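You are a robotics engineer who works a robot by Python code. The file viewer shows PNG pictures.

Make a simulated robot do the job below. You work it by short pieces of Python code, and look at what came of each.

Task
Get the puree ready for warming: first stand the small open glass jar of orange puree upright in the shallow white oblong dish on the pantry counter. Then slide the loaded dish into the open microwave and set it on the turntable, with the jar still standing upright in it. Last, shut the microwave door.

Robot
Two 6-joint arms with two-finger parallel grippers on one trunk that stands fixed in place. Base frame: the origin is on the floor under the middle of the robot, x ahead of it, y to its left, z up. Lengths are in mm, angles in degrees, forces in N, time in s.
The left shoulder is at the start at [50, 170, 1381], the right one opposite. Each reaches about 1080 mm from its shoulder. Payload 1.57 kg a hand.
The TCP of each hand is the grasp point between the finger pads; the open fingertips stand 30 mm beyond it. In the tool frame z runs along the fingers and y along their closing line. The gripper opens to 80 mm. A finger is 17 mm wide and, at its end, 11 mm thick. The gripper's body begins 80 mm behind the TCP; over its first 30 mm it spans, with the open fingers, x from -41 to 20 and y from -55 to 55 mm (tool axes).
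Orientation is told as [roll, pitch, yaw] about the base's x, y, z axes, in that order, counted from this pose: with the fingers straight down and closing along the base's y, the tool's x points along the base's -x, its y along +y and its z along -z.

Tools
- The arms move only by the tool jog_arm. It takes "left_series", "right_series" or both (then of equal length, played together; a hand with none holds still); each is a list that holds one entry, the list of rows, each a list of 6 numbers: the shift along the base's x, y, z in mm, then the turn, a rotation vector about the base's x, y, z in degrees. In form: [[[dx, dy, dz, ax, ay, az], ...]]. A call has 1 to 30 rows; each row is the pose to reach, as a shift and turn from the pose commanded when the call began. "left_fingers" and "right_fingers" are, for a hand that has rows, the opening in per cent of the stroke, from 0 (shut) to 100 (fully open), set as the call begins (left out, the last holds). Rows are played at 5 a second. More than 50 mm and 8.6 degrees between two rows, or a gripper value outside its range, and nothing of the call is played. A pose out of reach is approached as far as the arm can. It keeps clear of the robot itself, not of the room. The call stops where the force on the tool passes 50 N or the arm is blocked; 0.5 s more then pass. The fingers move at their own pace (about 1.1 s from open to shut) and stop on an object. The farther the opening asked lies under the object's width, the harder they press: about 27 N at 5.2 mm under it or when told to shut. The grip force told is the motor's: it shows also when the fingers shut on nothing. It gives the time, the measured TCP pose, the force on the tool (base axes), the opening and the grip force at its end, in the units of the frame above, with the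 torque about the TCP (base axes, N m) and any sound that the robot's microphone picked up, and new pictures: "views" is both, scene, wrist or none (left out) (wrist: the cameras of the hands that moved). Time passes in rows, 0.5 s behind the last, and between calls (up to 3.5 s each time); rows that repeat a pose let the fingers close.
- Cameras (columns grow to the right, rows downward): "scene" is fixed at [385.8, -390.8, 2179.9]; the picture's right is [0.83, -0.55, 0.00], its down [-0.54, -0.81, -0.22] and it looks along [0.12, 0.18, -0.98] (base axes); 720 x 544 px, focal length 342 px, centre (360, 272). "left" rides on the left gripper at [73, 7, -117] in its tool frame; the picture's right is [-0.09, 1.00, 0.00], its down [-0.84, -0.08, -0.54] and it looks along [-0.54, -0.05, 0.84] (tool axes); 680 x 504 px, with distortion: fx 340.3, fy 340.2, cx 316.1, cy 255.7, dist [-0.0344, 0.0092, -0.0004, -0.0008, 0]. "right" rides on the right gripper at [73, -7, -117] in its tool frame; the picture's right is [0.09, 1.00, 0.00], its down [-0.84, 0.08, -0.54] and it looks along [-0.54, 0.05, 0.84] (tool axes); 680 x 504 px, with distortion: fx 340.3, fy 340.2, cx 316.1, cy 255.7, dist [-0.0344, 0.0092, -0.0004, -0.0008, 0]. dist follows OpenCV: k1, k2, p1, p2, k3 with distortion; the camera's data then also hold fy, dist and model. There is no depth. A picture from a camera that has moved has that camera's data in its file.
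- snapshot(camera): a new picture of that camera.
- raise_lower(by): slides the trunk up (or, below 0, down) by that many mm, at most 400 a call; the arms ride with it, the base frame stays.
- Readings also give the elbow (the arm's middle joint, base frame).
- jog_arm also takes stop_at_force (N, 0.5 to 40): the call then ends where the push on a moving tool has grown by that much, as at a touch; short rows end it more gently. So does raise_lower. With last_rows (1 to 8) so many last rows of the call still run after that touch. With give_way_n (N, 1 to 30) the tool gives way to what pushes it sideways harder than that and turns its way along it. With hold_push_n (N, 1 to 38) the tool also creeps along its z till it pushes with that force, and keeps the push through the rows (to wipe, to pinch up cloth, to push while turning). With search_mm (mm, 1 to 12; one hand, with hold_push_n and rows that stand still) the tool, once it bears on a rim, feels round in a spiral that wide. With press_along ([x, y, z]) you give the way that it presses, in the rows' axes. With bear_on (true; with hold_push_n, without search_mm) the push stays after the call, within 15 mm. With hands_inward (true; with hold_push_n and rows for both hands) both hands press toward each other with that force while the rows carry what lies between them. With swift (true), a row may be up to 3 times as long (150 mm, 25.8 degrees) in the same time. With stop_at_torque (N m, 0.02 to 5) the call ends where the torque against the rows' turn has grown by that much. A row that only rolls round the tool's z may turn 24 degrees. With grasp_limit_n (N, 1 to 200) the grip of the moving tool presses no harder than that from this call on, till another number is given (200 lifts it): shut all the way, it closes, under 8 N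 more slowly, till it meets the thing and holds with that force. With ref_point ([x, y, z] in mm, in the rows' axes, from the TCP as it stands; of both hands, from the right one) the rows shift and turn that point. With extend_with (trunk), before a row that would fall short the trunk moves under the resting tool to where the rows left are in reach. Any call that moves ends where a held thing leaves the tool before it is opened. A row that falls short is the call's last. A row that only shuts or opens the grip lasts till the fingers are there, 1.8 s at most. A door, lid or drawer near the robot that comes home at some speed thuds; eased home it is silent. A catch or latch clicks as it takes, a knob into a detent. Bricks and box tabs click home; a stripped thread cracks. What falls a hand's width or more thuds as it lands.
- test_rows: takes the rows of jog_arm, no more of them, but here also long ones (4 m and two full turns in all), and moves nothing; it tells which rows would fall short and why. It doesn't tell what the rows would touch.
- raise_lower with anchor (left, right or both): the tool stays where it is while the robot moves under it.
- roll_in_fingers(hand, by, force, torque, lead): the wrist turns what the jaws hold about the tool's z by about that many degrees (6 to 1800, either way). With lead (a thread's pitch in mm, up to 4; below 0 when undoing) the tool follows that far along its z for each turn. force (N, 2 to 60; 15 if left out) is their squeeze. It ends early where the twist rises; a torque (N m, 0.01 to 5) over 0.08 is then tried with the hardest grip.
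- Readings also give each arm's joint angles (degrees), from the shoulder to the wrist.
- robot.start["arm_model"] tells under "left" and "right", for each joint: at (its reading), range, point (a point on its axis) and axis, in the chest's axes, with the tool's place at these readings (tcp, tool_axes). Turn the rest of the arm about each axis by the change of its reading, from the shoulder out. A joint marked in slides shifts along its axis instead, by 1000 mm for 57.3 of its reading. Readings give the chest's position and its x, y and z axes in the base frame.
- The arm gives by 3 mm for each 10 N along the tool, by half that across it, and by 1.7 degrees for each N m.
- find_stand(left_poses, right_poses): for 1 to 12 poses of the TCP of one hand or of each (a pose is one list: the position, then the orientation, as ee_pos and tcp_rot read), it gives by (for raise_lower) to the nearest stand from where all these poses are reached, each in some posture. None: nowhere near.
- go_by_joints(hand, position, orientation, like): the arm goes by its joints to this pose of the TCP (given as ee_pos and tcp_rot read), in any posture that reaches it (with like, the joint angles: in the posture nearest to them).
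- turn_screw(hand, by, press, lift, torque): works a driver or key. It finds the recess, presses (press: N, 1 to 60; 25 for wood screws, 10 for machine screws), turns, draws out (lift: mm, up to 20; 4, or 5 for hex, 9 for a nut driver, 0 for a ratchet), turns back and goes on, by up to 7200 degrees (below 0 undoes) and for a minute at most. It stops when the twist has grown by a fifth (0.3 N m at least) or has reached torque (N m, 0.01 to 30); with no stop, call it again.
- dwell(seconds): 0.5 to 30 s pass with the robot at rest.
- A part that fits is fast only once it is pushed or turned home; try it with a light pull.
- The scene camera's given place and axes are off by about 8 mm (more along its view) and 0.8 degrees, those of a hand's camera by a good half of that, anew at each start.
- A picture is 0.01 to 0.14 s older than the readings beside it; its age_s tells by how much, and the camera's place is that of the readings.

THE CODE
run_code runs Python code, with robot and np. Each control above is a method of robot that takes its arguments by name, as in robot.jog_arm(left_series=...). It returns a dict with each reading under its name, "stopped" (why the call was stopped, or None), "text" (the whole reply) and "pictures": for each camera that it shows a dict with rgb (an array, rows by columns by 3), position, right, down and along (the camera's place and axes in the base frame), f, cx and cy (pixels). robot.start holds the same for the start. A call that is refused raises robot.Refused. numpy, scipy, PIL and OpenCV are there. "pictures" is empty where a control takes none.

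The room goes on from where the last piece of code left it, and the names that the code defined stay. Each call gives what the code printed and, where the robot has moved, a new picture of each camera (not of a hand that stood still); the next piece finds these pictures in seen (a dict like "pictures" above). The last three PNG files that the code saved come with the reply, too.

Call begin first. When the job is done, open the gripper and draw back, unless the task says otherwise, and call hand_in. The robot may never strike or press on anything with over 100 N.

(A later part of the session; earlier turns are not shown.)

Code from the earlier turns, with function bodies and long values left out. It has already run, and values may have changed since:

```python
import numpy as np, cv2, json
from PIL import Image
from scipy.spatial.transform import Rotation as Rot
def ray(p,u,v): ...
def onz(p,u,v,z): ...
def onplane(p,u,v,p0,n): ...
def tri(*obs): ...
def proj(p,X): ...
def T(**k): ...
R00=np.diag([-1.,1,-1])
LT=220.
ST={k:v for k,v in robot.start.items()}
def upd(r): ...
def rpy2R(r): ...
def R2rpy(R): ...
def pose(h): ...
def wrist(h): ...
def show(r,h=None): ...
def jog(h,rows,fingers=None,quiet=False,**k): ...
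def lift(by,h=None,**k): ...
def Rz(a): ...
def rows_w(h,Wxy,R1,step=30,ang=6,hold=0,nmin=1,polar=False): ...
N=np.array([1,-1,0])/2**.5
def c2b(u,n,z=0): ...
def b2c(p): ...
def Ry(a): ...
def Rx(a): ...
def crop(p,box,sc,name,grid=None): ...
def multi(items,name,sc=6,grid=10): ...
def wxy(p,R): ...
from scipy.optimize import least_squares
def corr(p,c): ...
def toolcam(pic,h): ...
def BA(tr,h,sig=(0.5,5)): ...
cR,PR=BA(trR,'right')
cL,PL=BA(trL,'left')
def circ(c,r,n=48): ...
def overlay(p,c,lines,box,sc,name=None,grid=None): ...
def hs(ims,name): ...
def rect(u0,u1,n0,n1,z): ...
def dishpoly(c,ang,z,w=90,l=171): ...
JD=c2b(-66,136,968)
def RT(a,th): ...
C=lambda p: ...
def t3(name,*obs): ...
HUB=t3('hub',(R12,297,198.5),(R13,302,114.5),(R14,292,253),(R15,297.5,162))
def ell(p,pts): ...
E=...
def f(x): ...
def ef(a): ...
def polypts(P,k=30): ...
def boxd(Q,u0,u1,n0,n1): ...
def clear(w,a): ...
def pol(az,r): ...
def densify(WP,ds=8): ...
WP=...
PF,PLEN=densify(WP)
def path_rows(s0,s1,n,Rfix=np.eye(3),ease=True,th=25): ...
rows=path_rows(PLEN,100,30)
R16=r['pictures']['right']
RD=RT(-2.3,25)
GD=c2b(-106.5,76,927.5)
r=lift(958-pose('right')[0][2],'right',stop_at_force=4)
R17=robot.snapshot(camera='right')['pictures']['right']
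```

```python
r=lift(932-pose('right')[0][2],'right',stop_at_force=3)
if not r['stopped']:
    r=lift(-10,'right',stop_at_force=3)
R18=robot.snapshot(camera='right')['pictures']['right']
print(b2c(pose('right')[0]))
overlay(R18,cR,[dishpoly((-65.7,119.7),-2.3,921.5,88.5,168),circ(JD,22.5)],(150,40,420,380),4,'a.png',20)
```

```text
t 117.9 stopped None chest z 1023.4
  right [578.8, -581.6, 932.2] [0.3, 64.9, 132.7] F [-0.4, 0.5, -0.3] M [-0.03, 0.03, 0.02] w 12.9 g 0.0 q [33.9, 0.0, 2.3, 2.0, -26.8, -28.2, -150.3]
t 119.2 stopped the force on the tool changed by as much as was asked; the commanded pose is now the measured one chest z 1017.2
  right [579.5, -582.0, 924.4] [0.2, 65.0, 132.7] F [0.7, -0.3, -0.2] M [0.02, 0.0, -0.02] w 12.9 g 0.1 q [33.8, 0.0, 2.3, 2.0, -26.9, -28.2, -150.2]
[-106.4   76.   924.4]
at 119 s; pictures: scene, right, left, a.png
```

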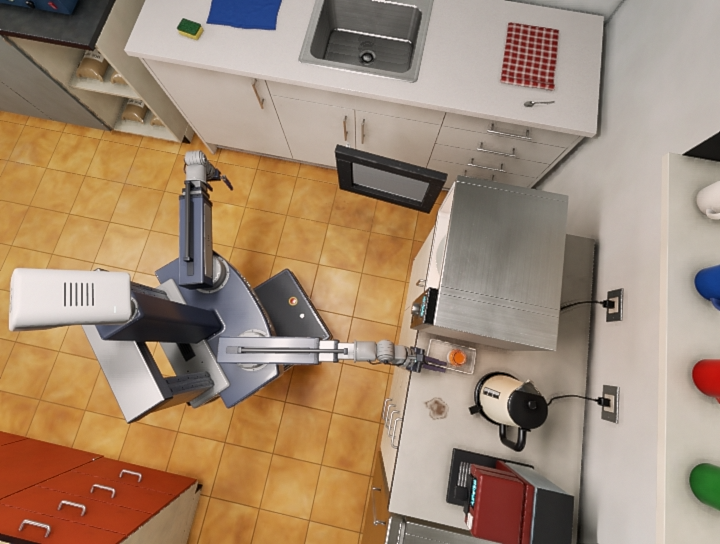

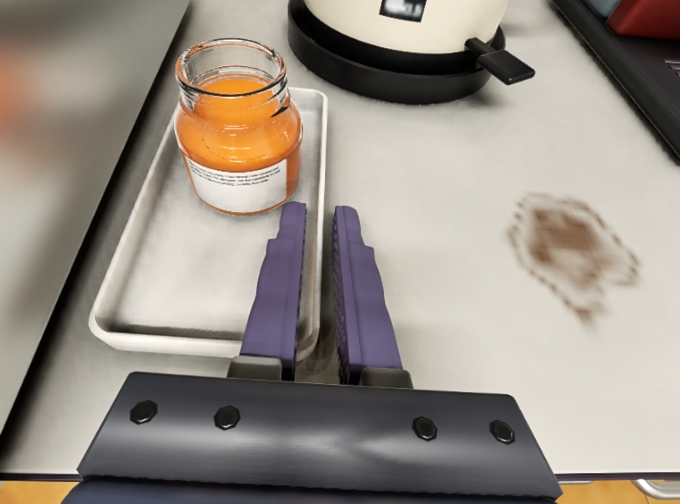

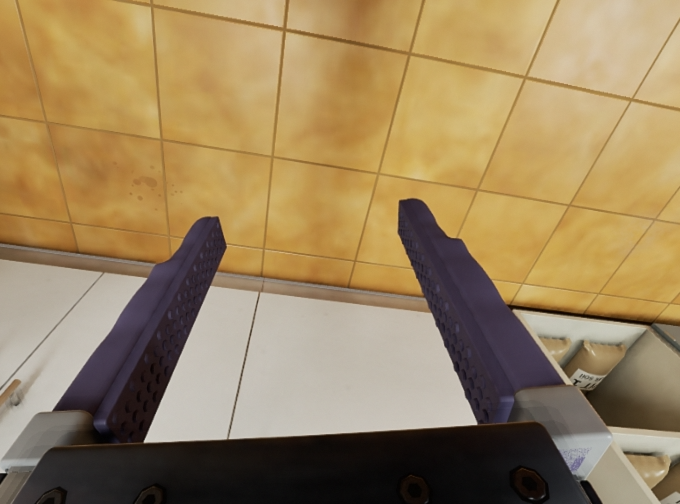

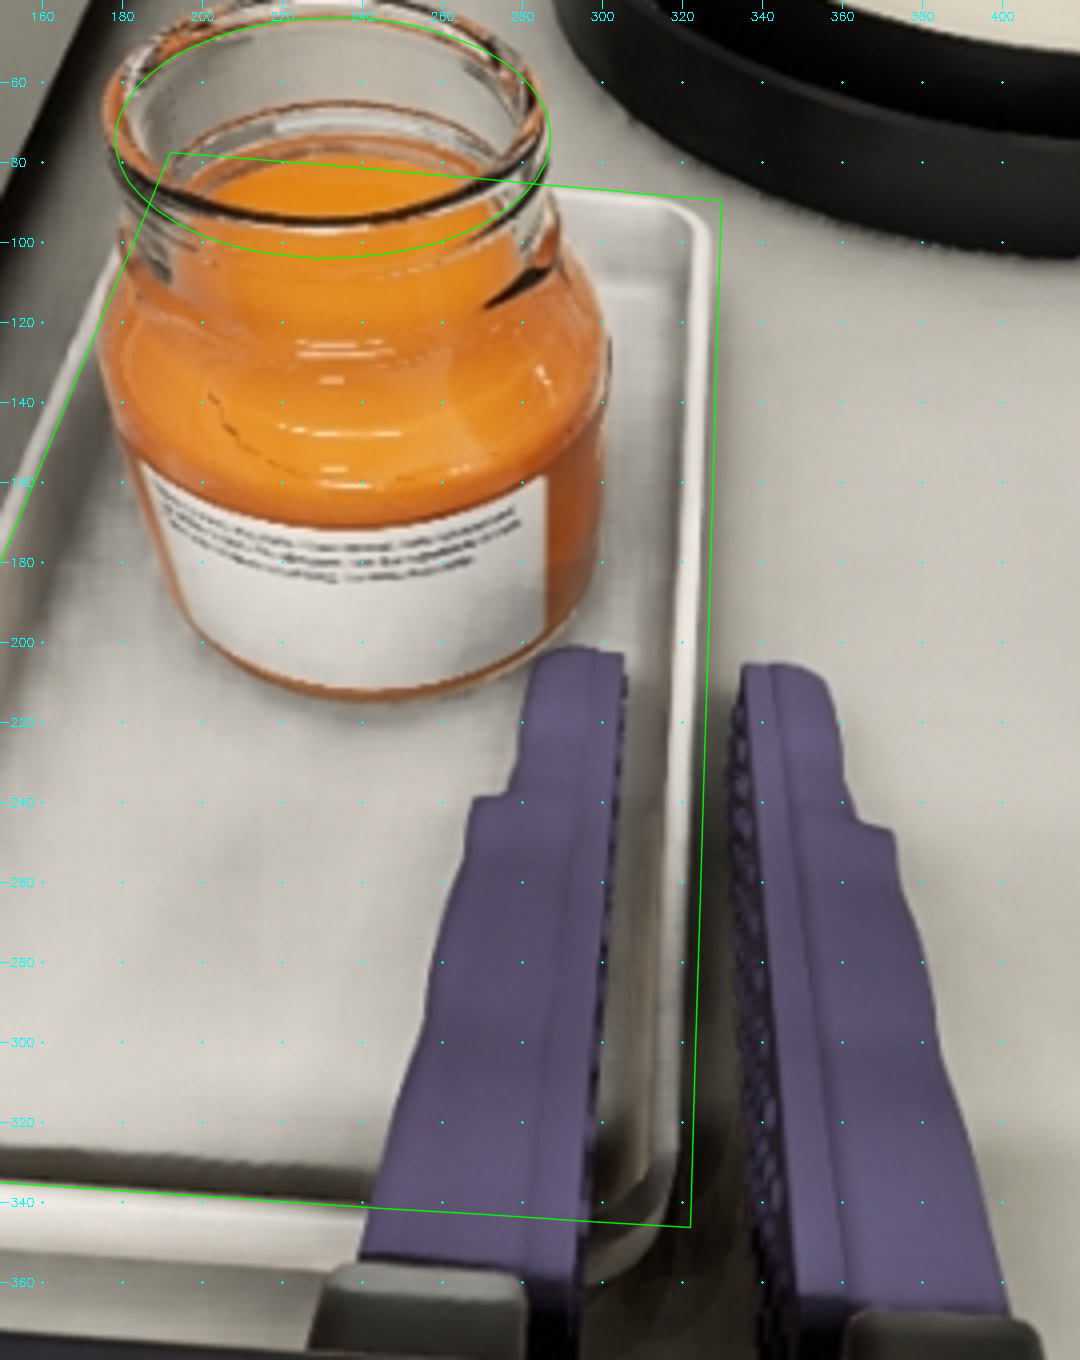

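```python
r=lift(2,'right')
r=jog('right',[[0]*6]*6,fingers=0,grasp_limit_n=200,views='wrist');R19=r['pictures']['right']
r=upd(robot.dwell(seconds=0.7));show(r,'right')
GD0=pose('right');ZC0=ST['chest position'][2];print(b2c(GD0[0]))
```

```text
t 119.9 stopped None chest z 1018.9
  right [579.3, -581.4, 926.1] [0.3, 64.9, 132.7] F [-1.0, 0.6, -0.2] M [0.01, -0.01, -0.01] w 12.9 g 0.1 q [33.8, 0.0, 2.3, 2.0, -26.8, -28.3, -150.3]
t 122.0 stopped None chest z 1018.8
  right [579.1, -581.2, 926.4] [0.2, 65.0, 132.7] F [-0.2, -0.6, 0.6] M [-0.01, -0.01, 0.05] w 1.7 g 27.3 q [33.9, 0.0, 2.3, 2.0, -26.8, -28.2, -150.3]
t 122.7 stopped None chest z 1018.8
  right [579.1, -581.2, 926.4] [0.2, 65.0, 132.7] F [-0.3, -0.2, 0.0] M [-0.03, 0.0, 0.03] w 1.7 g 27.1 q [33.9, 0.0, 2.3, 2.0, -26.8, -28.2, -150.3]
[-106.1   75.2  926.4]
at 123 s; pictures: scene, right
```

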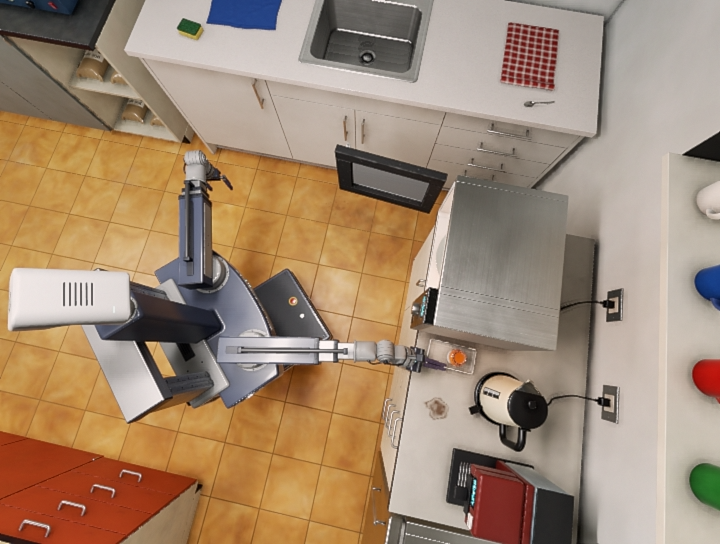

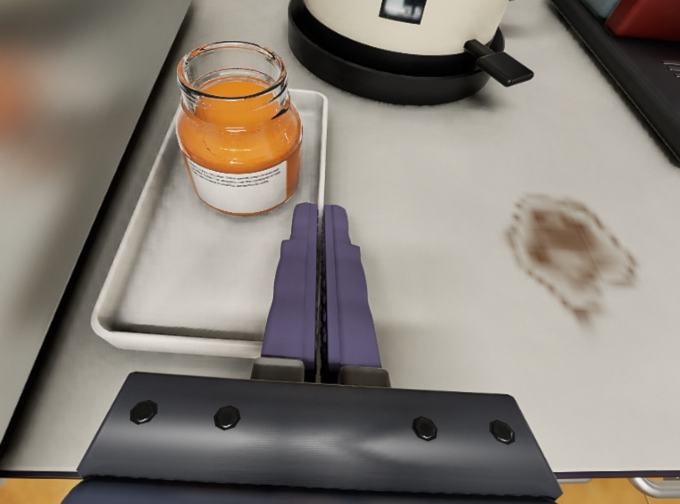

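```python
R19=seen['right']
r=lift(10,'right',stop_at_force=15)
R20=robot.snapshot(camera='right')['pictures']['right']
r=upd(robot.dwell(seconds=3));show(r,'right')
R21=robot.snapshot(camera='right')['pictures']['right']
multi([(R19,(80,20,380,380)),(R20,(80,20,380,380)),(R21,(80,20,380,380))],'a.png',2,20)
```

```text
t 123.9 stopped None chest z 1027.9
  right [580.5, -580.9, 935.3] [0.6, 64.9, 133.2] F [-0.1, 0.2, -2.9] M [0.01, 0.16, 0.0] w 1.7 g 27.0 q [33.7, 0.0, 2.3, 2.0, -27.0, -28.4, -150.2]
t 126.9 stopped None chest z 1027.7
  right [580.6, -580.8, 935.2] [0.6, 64.9, 133.2] F [0.7, 0.3, -2.3] M [0.04, 0.17, -0.02] w 1.7 g 26.8 q [33.7, 0.0, 2.3, 2.0, -27.0, -28.4, -150.2]
at 127 s; pictures: scene, right, left, a.png
```

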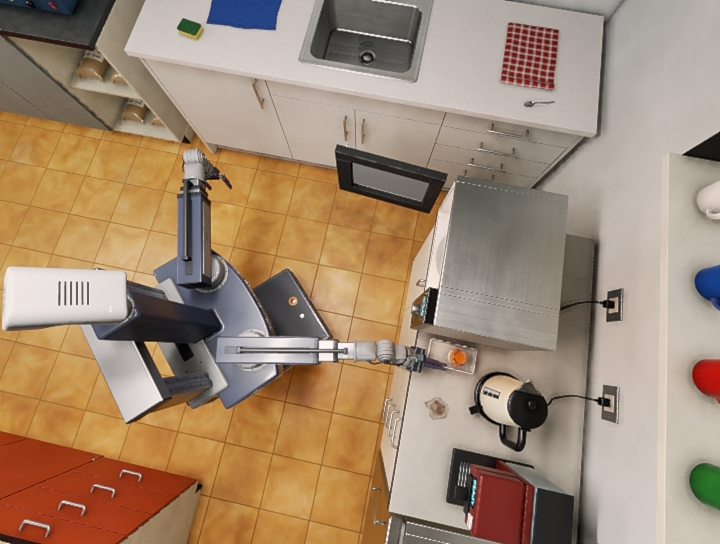

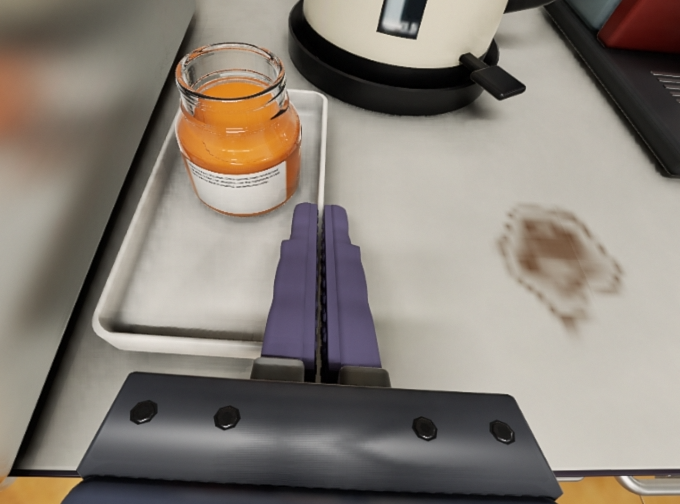

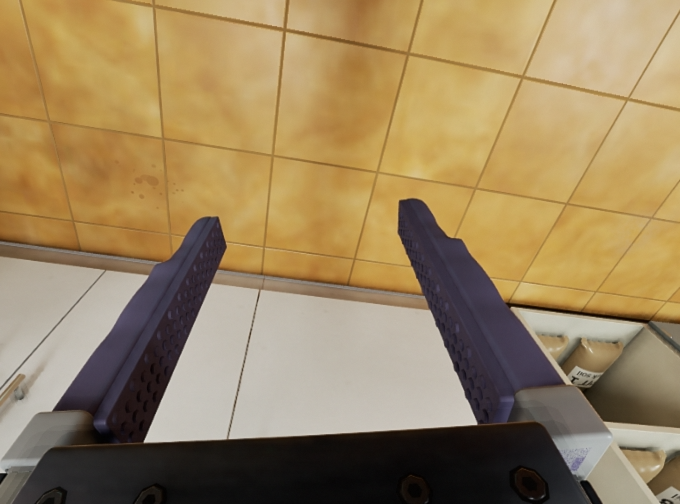

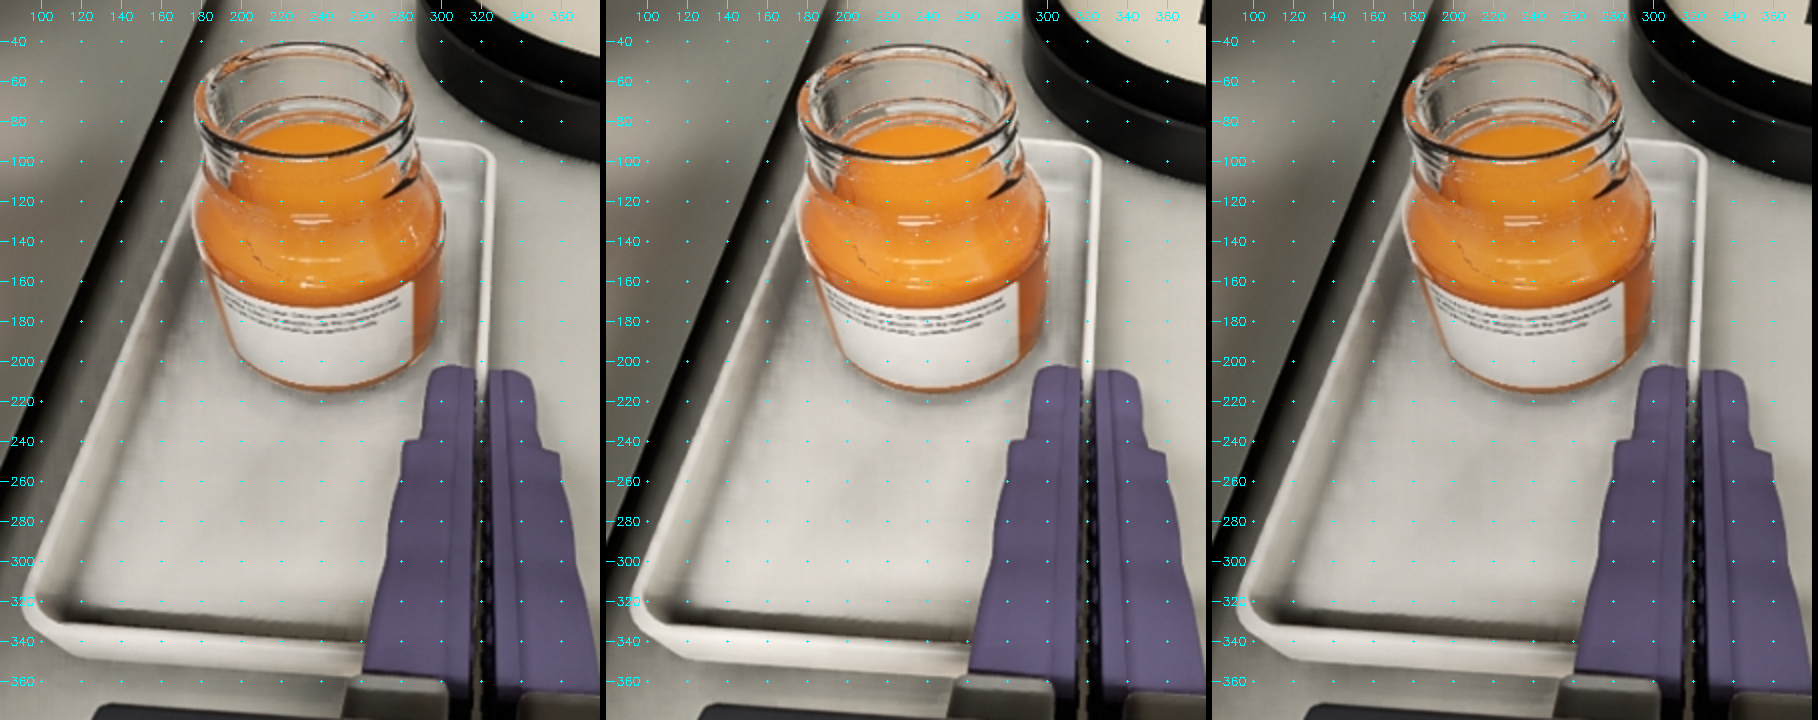

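```python
r=lift(ZC0+64-ST['chest position'][2],'right',stop_at_force=10)
print(b2c(wrist('right')),pol(*PF(0)[:2]))
r=jog('right',path_rows(0,270,30),views='wrist');R22=r['pictures']['right']
```

```text
t 131.0 stopped None chest z 1083.1
  right [578.4, -581.4, 990.8] [0.3, 65.1, 132.9] F [-0.3, -0.4, -2.4] M [0.05, 0.15, -0.01] w 1.7 g 26.9 q [33.8, 0.0, 2.3, 2.0, -26.9, -28.3, -150.2]
[ -98.3 -124.6 1083.4] [ -98.8 -121.8]
t 137.3 stopped None chest z 1083.1
  right [387.1, -505.6, 991.0] [-0.6, 65.0, 75.3] F [0.2, -0.6, -2.5] M [0.16, 0.05, 0.03] w 1.7 g 26.9 q [20.3, 0.0, 0.4, 0.2, -64.9, -84.3, -92.4]
at 137 s; pictures: scene, right, left
```

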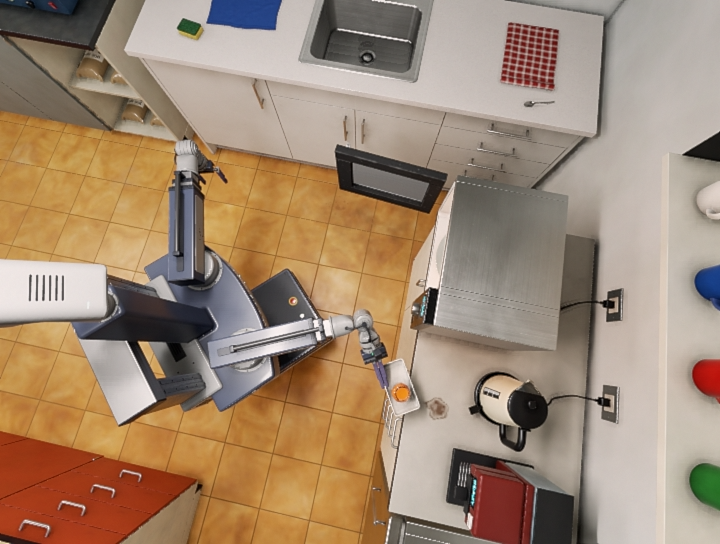

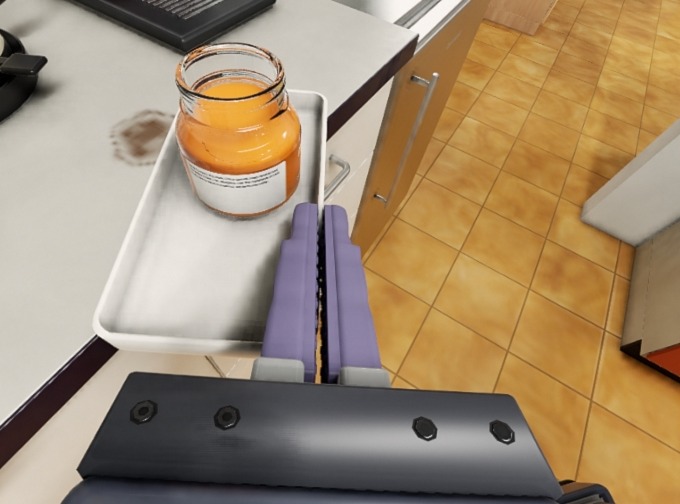

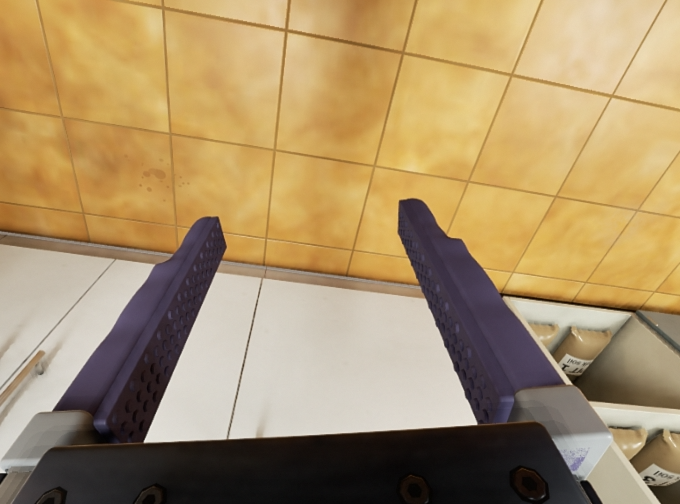

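```python
r=jog('right',path_rows(270,530,30),views='wrist');R23=r['pictures']['right']
```

```text
t 143.8 stopped None chest z 1084.1
  right [434.2, -258.4, 991.2] [0.7, 65.0, 86.2] F [0.3, -0.2, -3.4] M [0.14, 0.14, 0.02] w 1.7 g 27.2 q [-15.1, 0.0, 0.5, 0.3, -63.5, -107.8, -81.6]
at 144 s; pictures: scene, right
```

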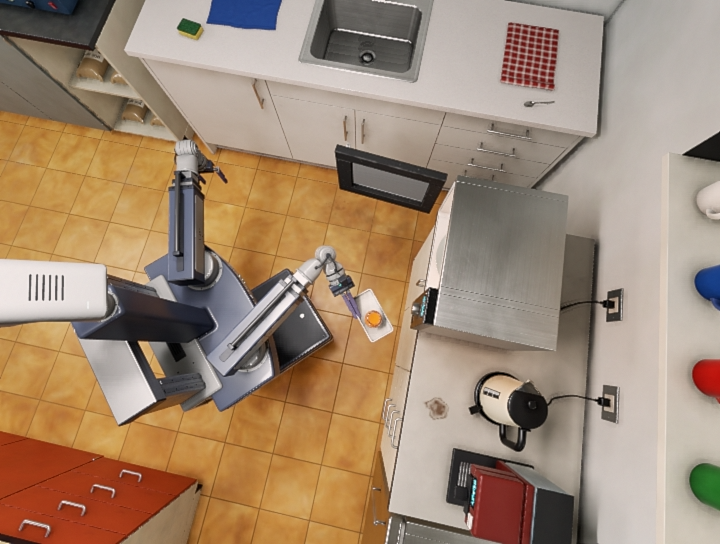

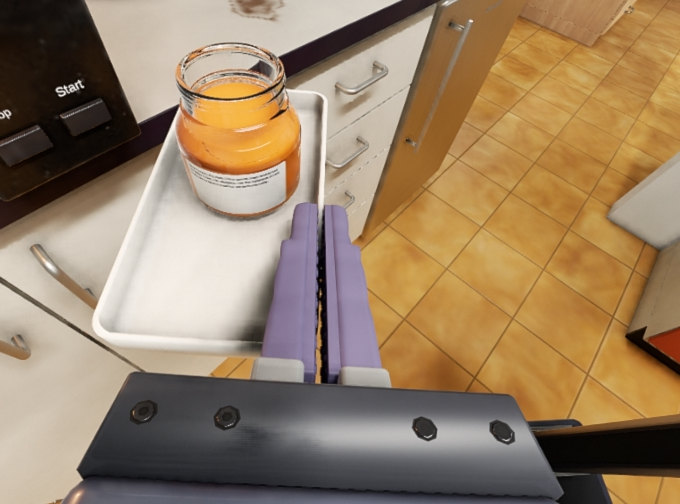

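```python
r=jog('right',path_rows(530,PLEN,30),views='wrist');R24=r['pictures']['right']
print(b2c(pose('right')[0]),b2c(wrist('right')))
```

```text
t 149.8 stopped None chest z 1084.1
  right [636.9, -134.9, 990.3] [0.2, 64.9, 135.1] F [0.0, 0.8, -2.7] M [-0.01, 0.18, -0.01] w 1.7 g 27.2 q [-21.5, 0.0, 2.4, 2.1, -63.1, -68.8, -100.5]
[ 250.3 -199.5  990.3] [ 250.7 -398.8 1083.6]
at 150 s; pictures: scene, right
```

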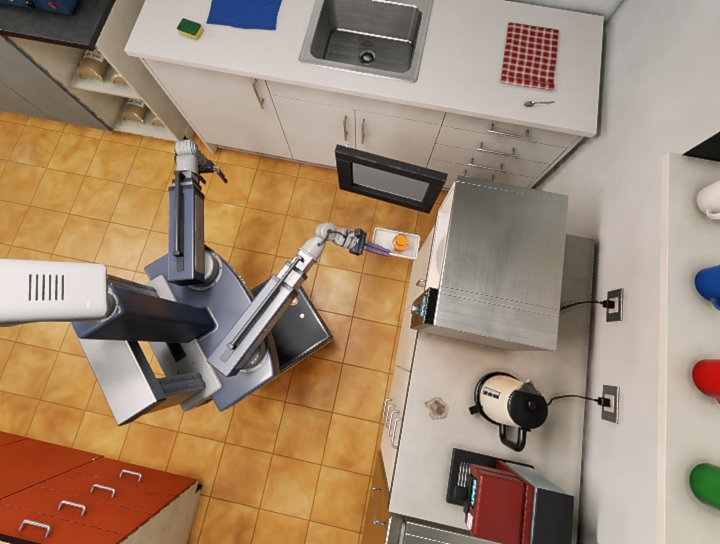

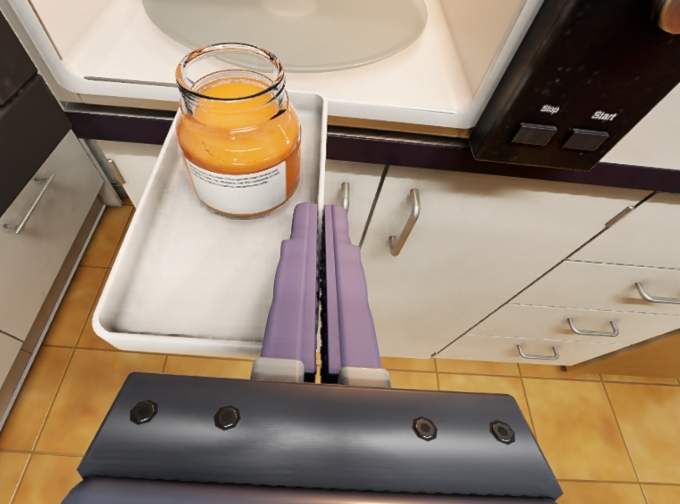

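```python
E+=ell(R24,[(300,72),(428,15),(200,50)])
s=least_squares(f,[*HUB,140]);print('turntable',b2c(s.x[:3]),s.x[3],s.fun)
RM=RT(0,25)
r=jog('right',rows_w('right',wxy(c2b(250.5,-30),RM),RM,step=8),stop_at_force=5,views='wrist');R25=r['pictures']['right']
if not r['stopped']:
    r=jog('left',rows_w('left',(462,215),Rz(-20)@R00,polar=True))
    r=jog('left',rows_w('left',(462,215),Rz(-52)@Ry(-55)@R00),views='both');L6=r['pictures']['left']
    Image.fromarray(crop(L6,(120,130,520,440),3.5,None)[::-1,::-1].copy()).save('a.png')
```

```text
turntable [293.3 157.7 949. ] 152.8561600928344 [ 1.  -1.8 -0.6  2.   0.7  0.7  0.3  1.6  2.6 -4.9  2.2  0.8 -2.1  0.3 -1.   1.7 -1.3  0.6  1.4 -4.4]
t 157.4 stopped None chest z 1084.1
  right [757.0, -254.8, 991.3] [0.2, 65.0, 135.1] F [0.0, -0.1, -2.4] M [-0.01, 0.16, 0.0] w 1.7 g 26.9 q [-5.6, 0.0, 4.9, 4.7, -59.0, -54.8, -109.2]
t 161.9 stopped None chest z 1084.4
  left [461.1, 214.6, 863.2] [-0.1, 0.1, -20.0] F [0.3, -0.6, 0.4] M [0.02, 0.02, -0.01] w 79.9 g 0.2 q [6.1, 0.0, 0.3, 0.4, 0.0, -90.0, -26.3]
t 164.5 stopped None chest z 1084.4
  left [572.3, 71.9, 956.2] [0.1, -55.1, -51.9] F [0.1, -0.2, -0.1] M [0.01, 0.0, -0.05] w 79.9 g 0.1 q [6.1, 0.0, 0.3, 0.4, 50.5, -64.1, -70.3]
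at 165 s; pictures: scene, right, left, a.png
```

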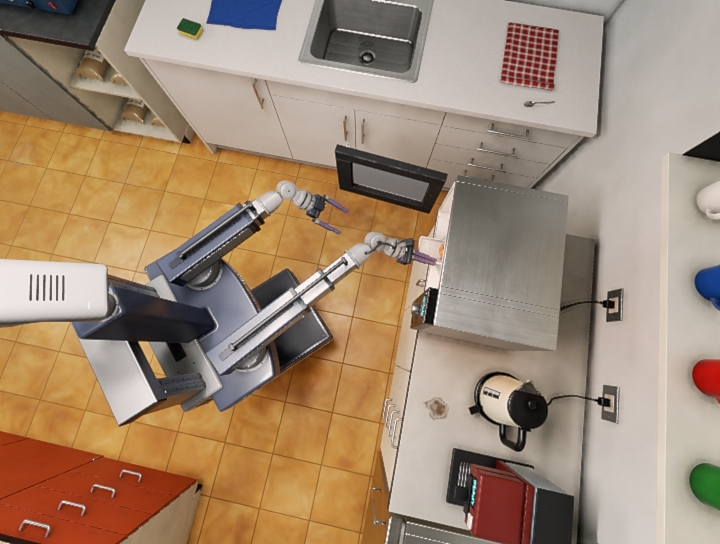

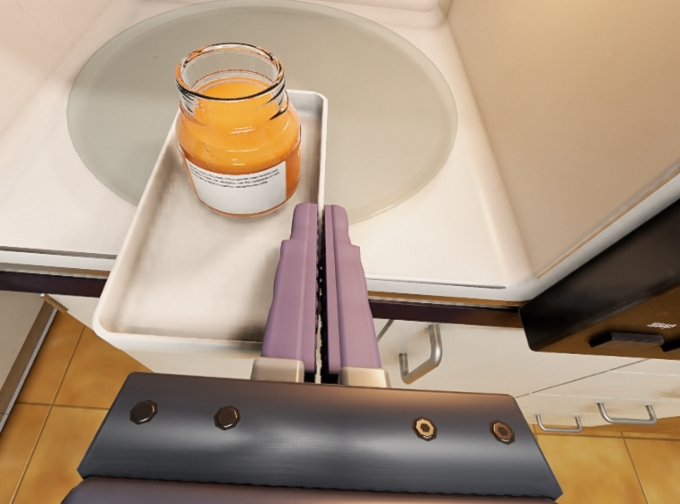

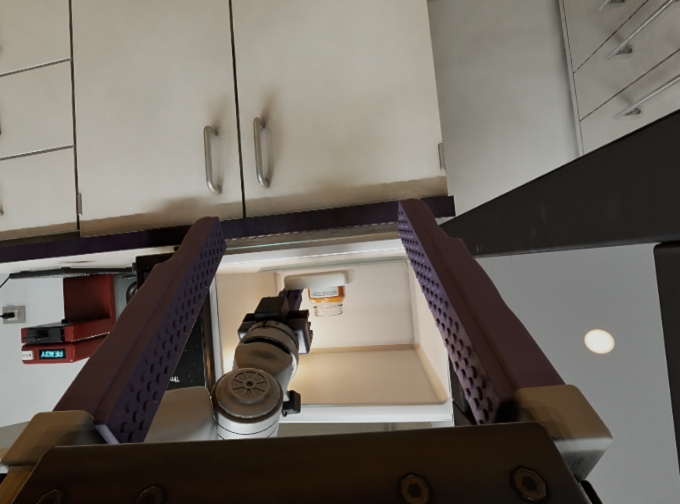

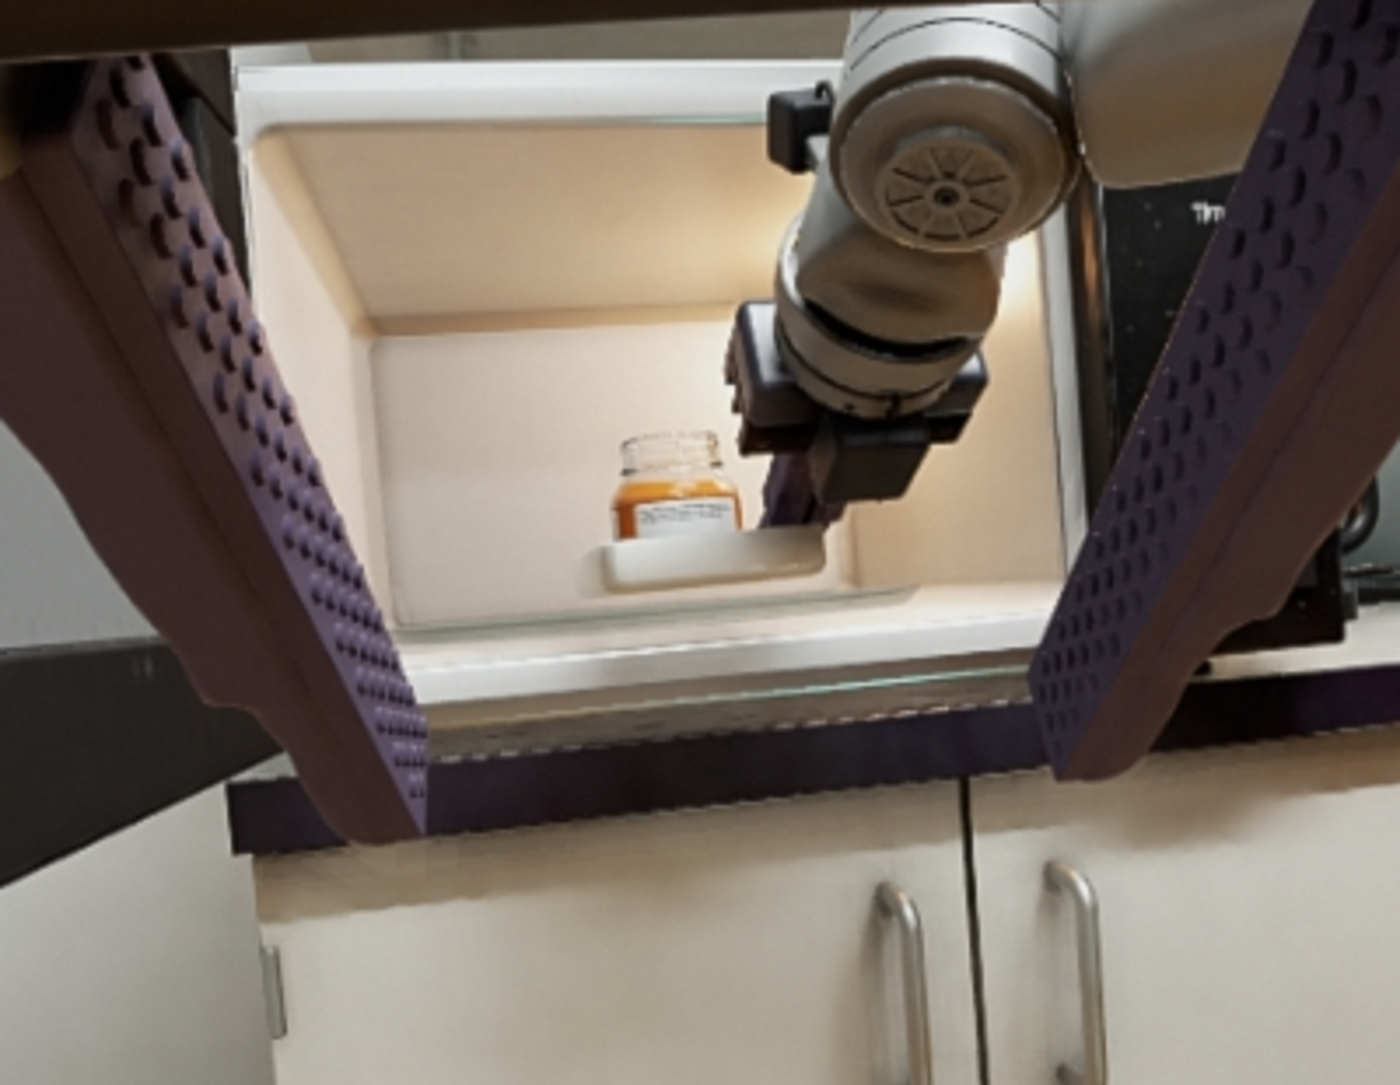

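```python
q=corr(L6,cL)
def fl(x,y): return 520-x/3.5-0.5,440-y/3.5-0.5
ct=b2c(onplane(q,*fl(800,88),c2b(0,-115),N));ot=b2c(onplane(q,*fl(700,124),c2b(0,-12),N))
print('cam top',ct,'opening top',ot,'dish bottom',b2c(onplane(q,*fl(720,582),c2b(0,-70),N)),'table front',b2c(onplane(q,*fl(650,615),c2b(0,5),N)))
if ot[2]-ct[2]>12:
    r=jog('right',rows_w('right',wxy(c2b(250.5,111),RM),RM,step=6),stop_at_force=4,views='wrist');R26=r['pictures']['right']
    L7=robot.snapshot(camera='left')['pictures']['left']
    Image.fromarray(crop(L7,(120,130,520,440),3.5,None)[::-1,::-1].copy()).save('a.png')
    print(b2c(pose('right')[0]))
```

```text
cam top [ 253.9 -115.  1138.6] opening top [ 268.  -12. 1168.] dish bottom [288.9 -70.  969.3] table front [306.6   5.  958.3]
t 170.9 stopped None chest z 1084.4
  right [856.7, -354.4, 989.8] [0.1, 65.1, 135.2] F [0.7, -0.6, -1.6] M [0.04, 0.21, 0.01] w 1.7 g 27.5 q [3.7, 0.0, 7.7, 7.5, -55.0, -47.0, -115.6]
[250.5 111.1 989.8]
at 171 s; pictures: scene, right, a.png
```

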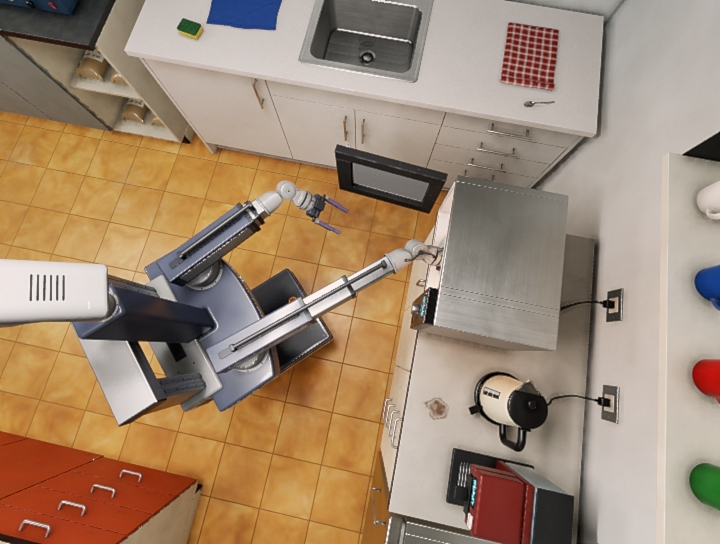

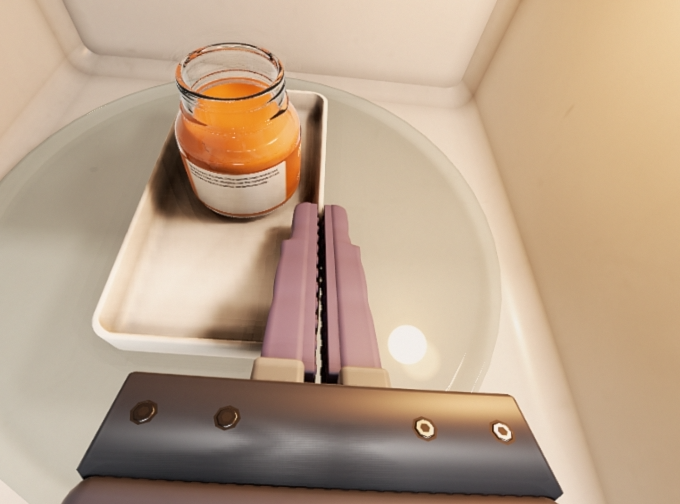

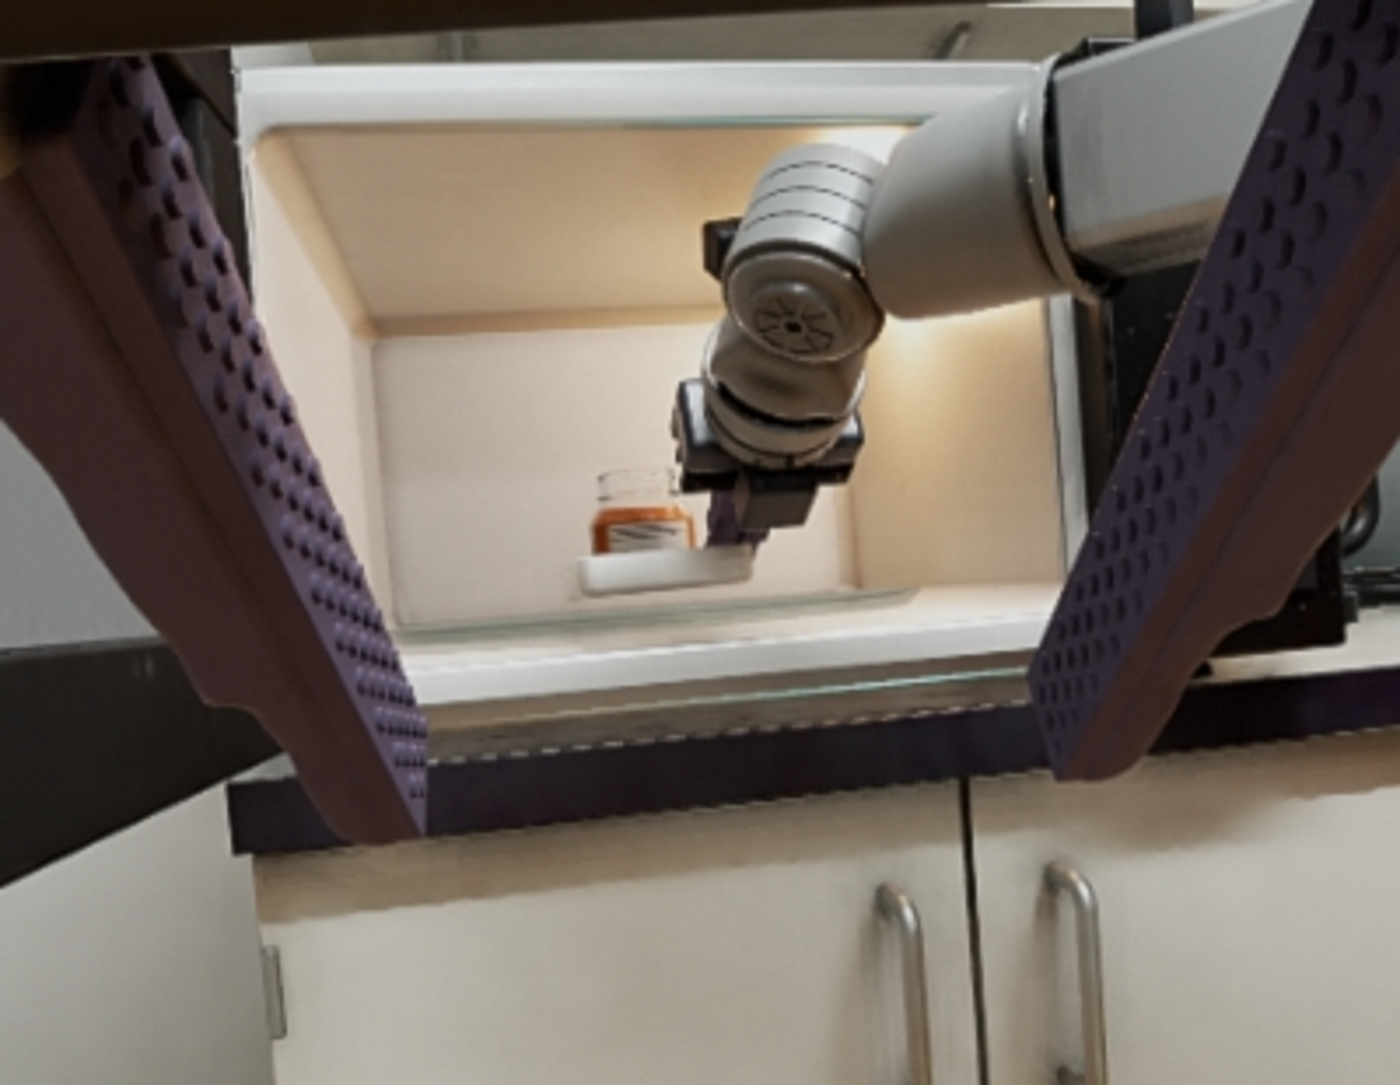

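```python
r=lift(-22,'right',stop_at_force=3)
r=upd(robot.dwell(seconds=0.7));show(r,'right')
R27=robot.snapshot(camera='right')['pictures']['right']
overlay(R27,cR,[circ(s.x[:3],s.x[3],100)],(0,0,680,504),2,'a.png')
```

```text
t 172.6 stopped the force on the tool changed by as much as was asked; the commanded pose is now the measured one chest z 1070.4
  right [857.6, -354.1, 979.3] [-0.4, 65.5, 134.6] F [0.2, 0.2, -1.4] M [-0.04, -0.03, -0.01] w 1.9 g 27.0 q [3.6, 0.0, 7.7, 7.5, -55.2, -46.8, -115.2]
t 173.3 stopped None chest z 1070.5
  right [857.3, -354.0, 979.4] [-0.4, 65.3, 134.7] F [-0.1, 0.4, -1.8] M [-0.03, 0.06, 0.07] w 1.9 g 27.3 q [3.7, 0.0, 7.7, 7.5, -55.1, -46.8, -115.3]
at 173 s; pictures: scene, right, left, a.png
```

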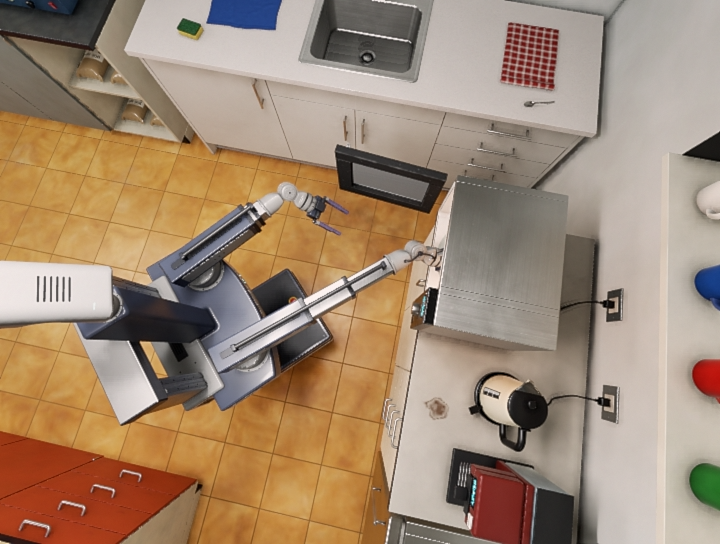

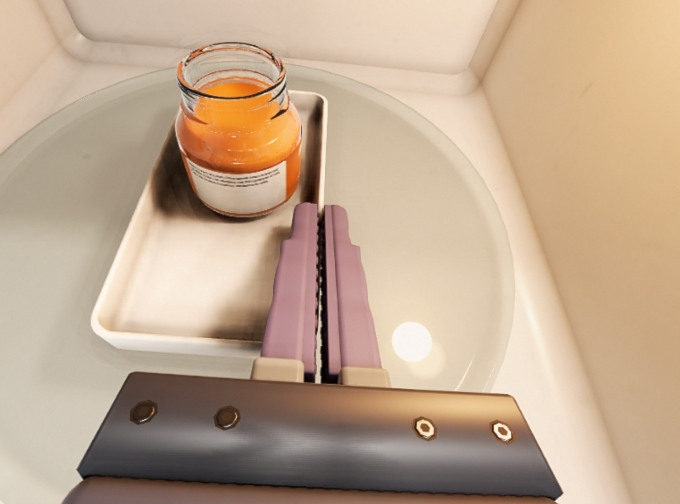

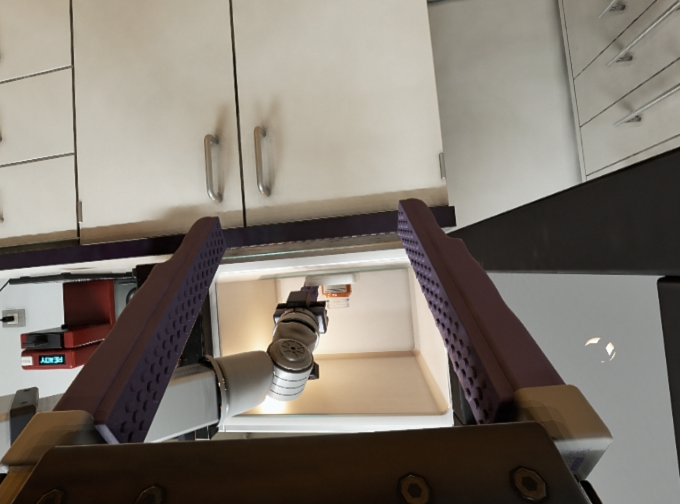

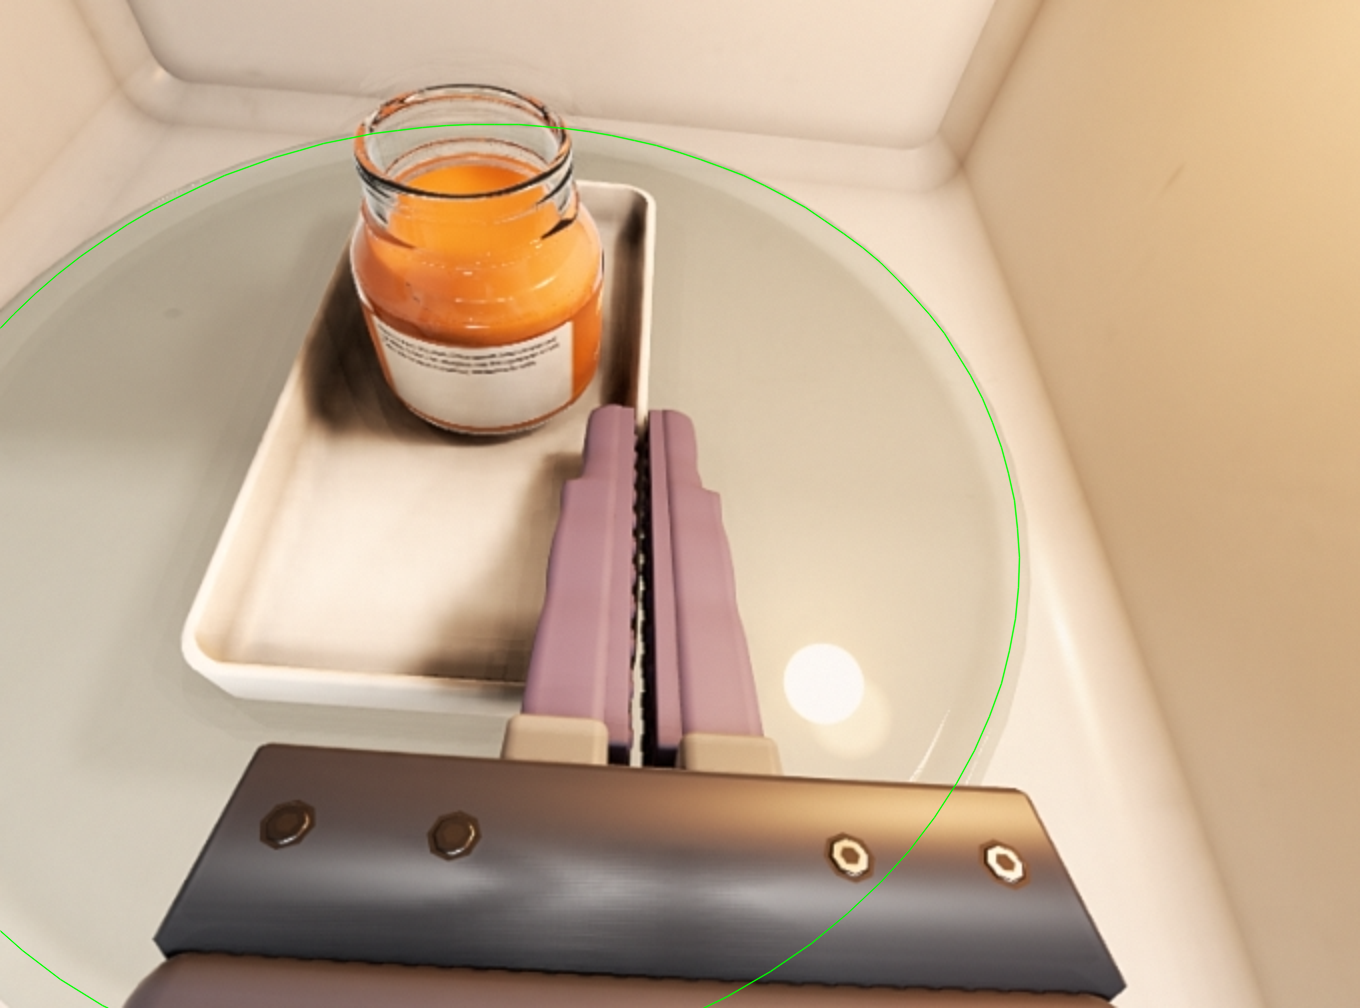

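```python
r=lift(-1.0,'right')
r=upd(robot.dwell(seconds=0.7));show(r,'right')
if r['right_ft_force'][2]<-1.2:
    r=lift(-1.0,'right');r=upd(robot.dwell(seconds=0.7));show(r,'right')
r=jog('right',[[0]*6]*5,fingers=16,views='wrist');R28=r['pictures']['right']
```

```text
t 173.9 stopped None chest z 1070.5
  right [857.1, -353.8, 979.4] [-0.4, 65.3, 134.7] F [-0.6, -0.2, -0.3] M [-0.11, -0.07, -0.02] w 1.9 g 27.2 q [3.6, 0.0, 7.7, 7.5, -55.2, -46.9, -115.3]
t 174.6 stopped None chest z 1070.5
  right [857.1, -353.8, 979.4] [-0.4, 65.3, 134.7] F [1.4, -0.8, -0.4] M [-0.09, -0.04, -0.02] w 1.9 g 27.1 q [3.6, 0.0, 7.7, 7.5, -55.2, -46.9, -115.3]
t 176.2 stopped None chest z 1070.5
  right [857.5, -352.6, 978.3] [-0.2, 65.1, 134.7] F [0.1, 0.1, 0.8] M [-0.02, -0.03, -0.02] w 13.1 g 0.0 q [3.6, 0.0, 7.7, 7.5, -54.9, -47.0, -115.5]
at 176 s; pictures: scene, right
```

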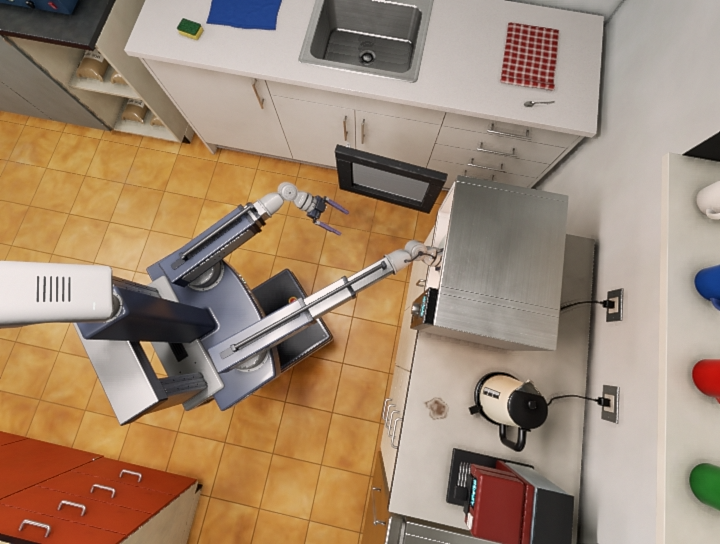

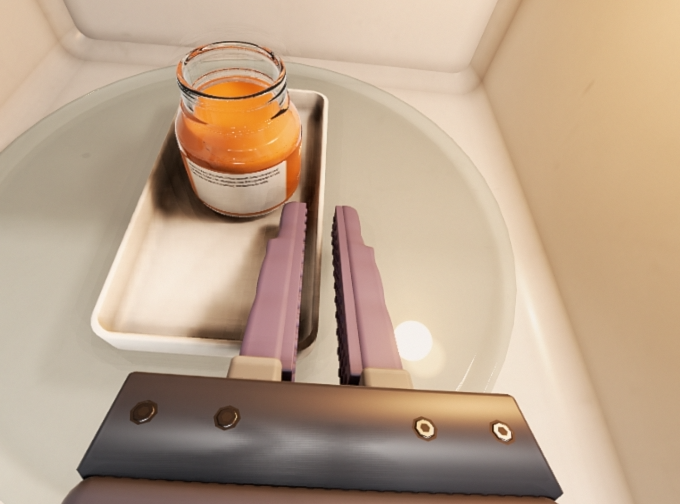

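```python
r=lift(23,'right',stop_at_force=3)
if not r['stopped']:
    r=jog('right',rows_w('right',wxy(c2b(250.5,20),RM),RM,step=8),stop_at_force=3,views='wrist');R29=r['pictures']['right']
    if not r['stopped']:
        r=jog('right',rows_w('right',wxy(c2b(235,-90),RM),RM,step=15),views='wrist');R30=r['pictures']['right']
Image.fromarray(R29['rgb']).save('a.png')
```

```text
t 178.3 stopped None chest z 1092.2
  right [858.0, -353.5, 1000.8] [-0.3, 65.3, 134.8] F [1.1, 0.2, 0.1] M [0.0, -0.01, 0.01] w 13.1 g 0.0 q [3.6, 0.0, 7.7, 7.5, -55.1, -47.0, -115.3]
t 182.8 stopped None chest z 1092.1
  right [790.8, -289.9, 999.9] [-0.2, 65.0, 134.9] F [0.0, 0.5, 1.3] M [-0.02, -0.01, 0.0] w 13.1 g 0.1 q [-2.0, 0.0, 5.8, 5.6, -57.5, -51.7, -111.4]
t 185.0 stopped None chest z 1092.1
  right [703.3, -222.2, 999.9] [-0.1, 64.9, 135.0] F [0.0, -0.3, 0.0] M [0.0, 0.0, 0.03] w 13.1 g 0.1 q [-9.7, 0.0, 3.5, 3.3, -60.3, -58.4, -106.6]
at 185 s; pictures: scene, right, left, a.png
```

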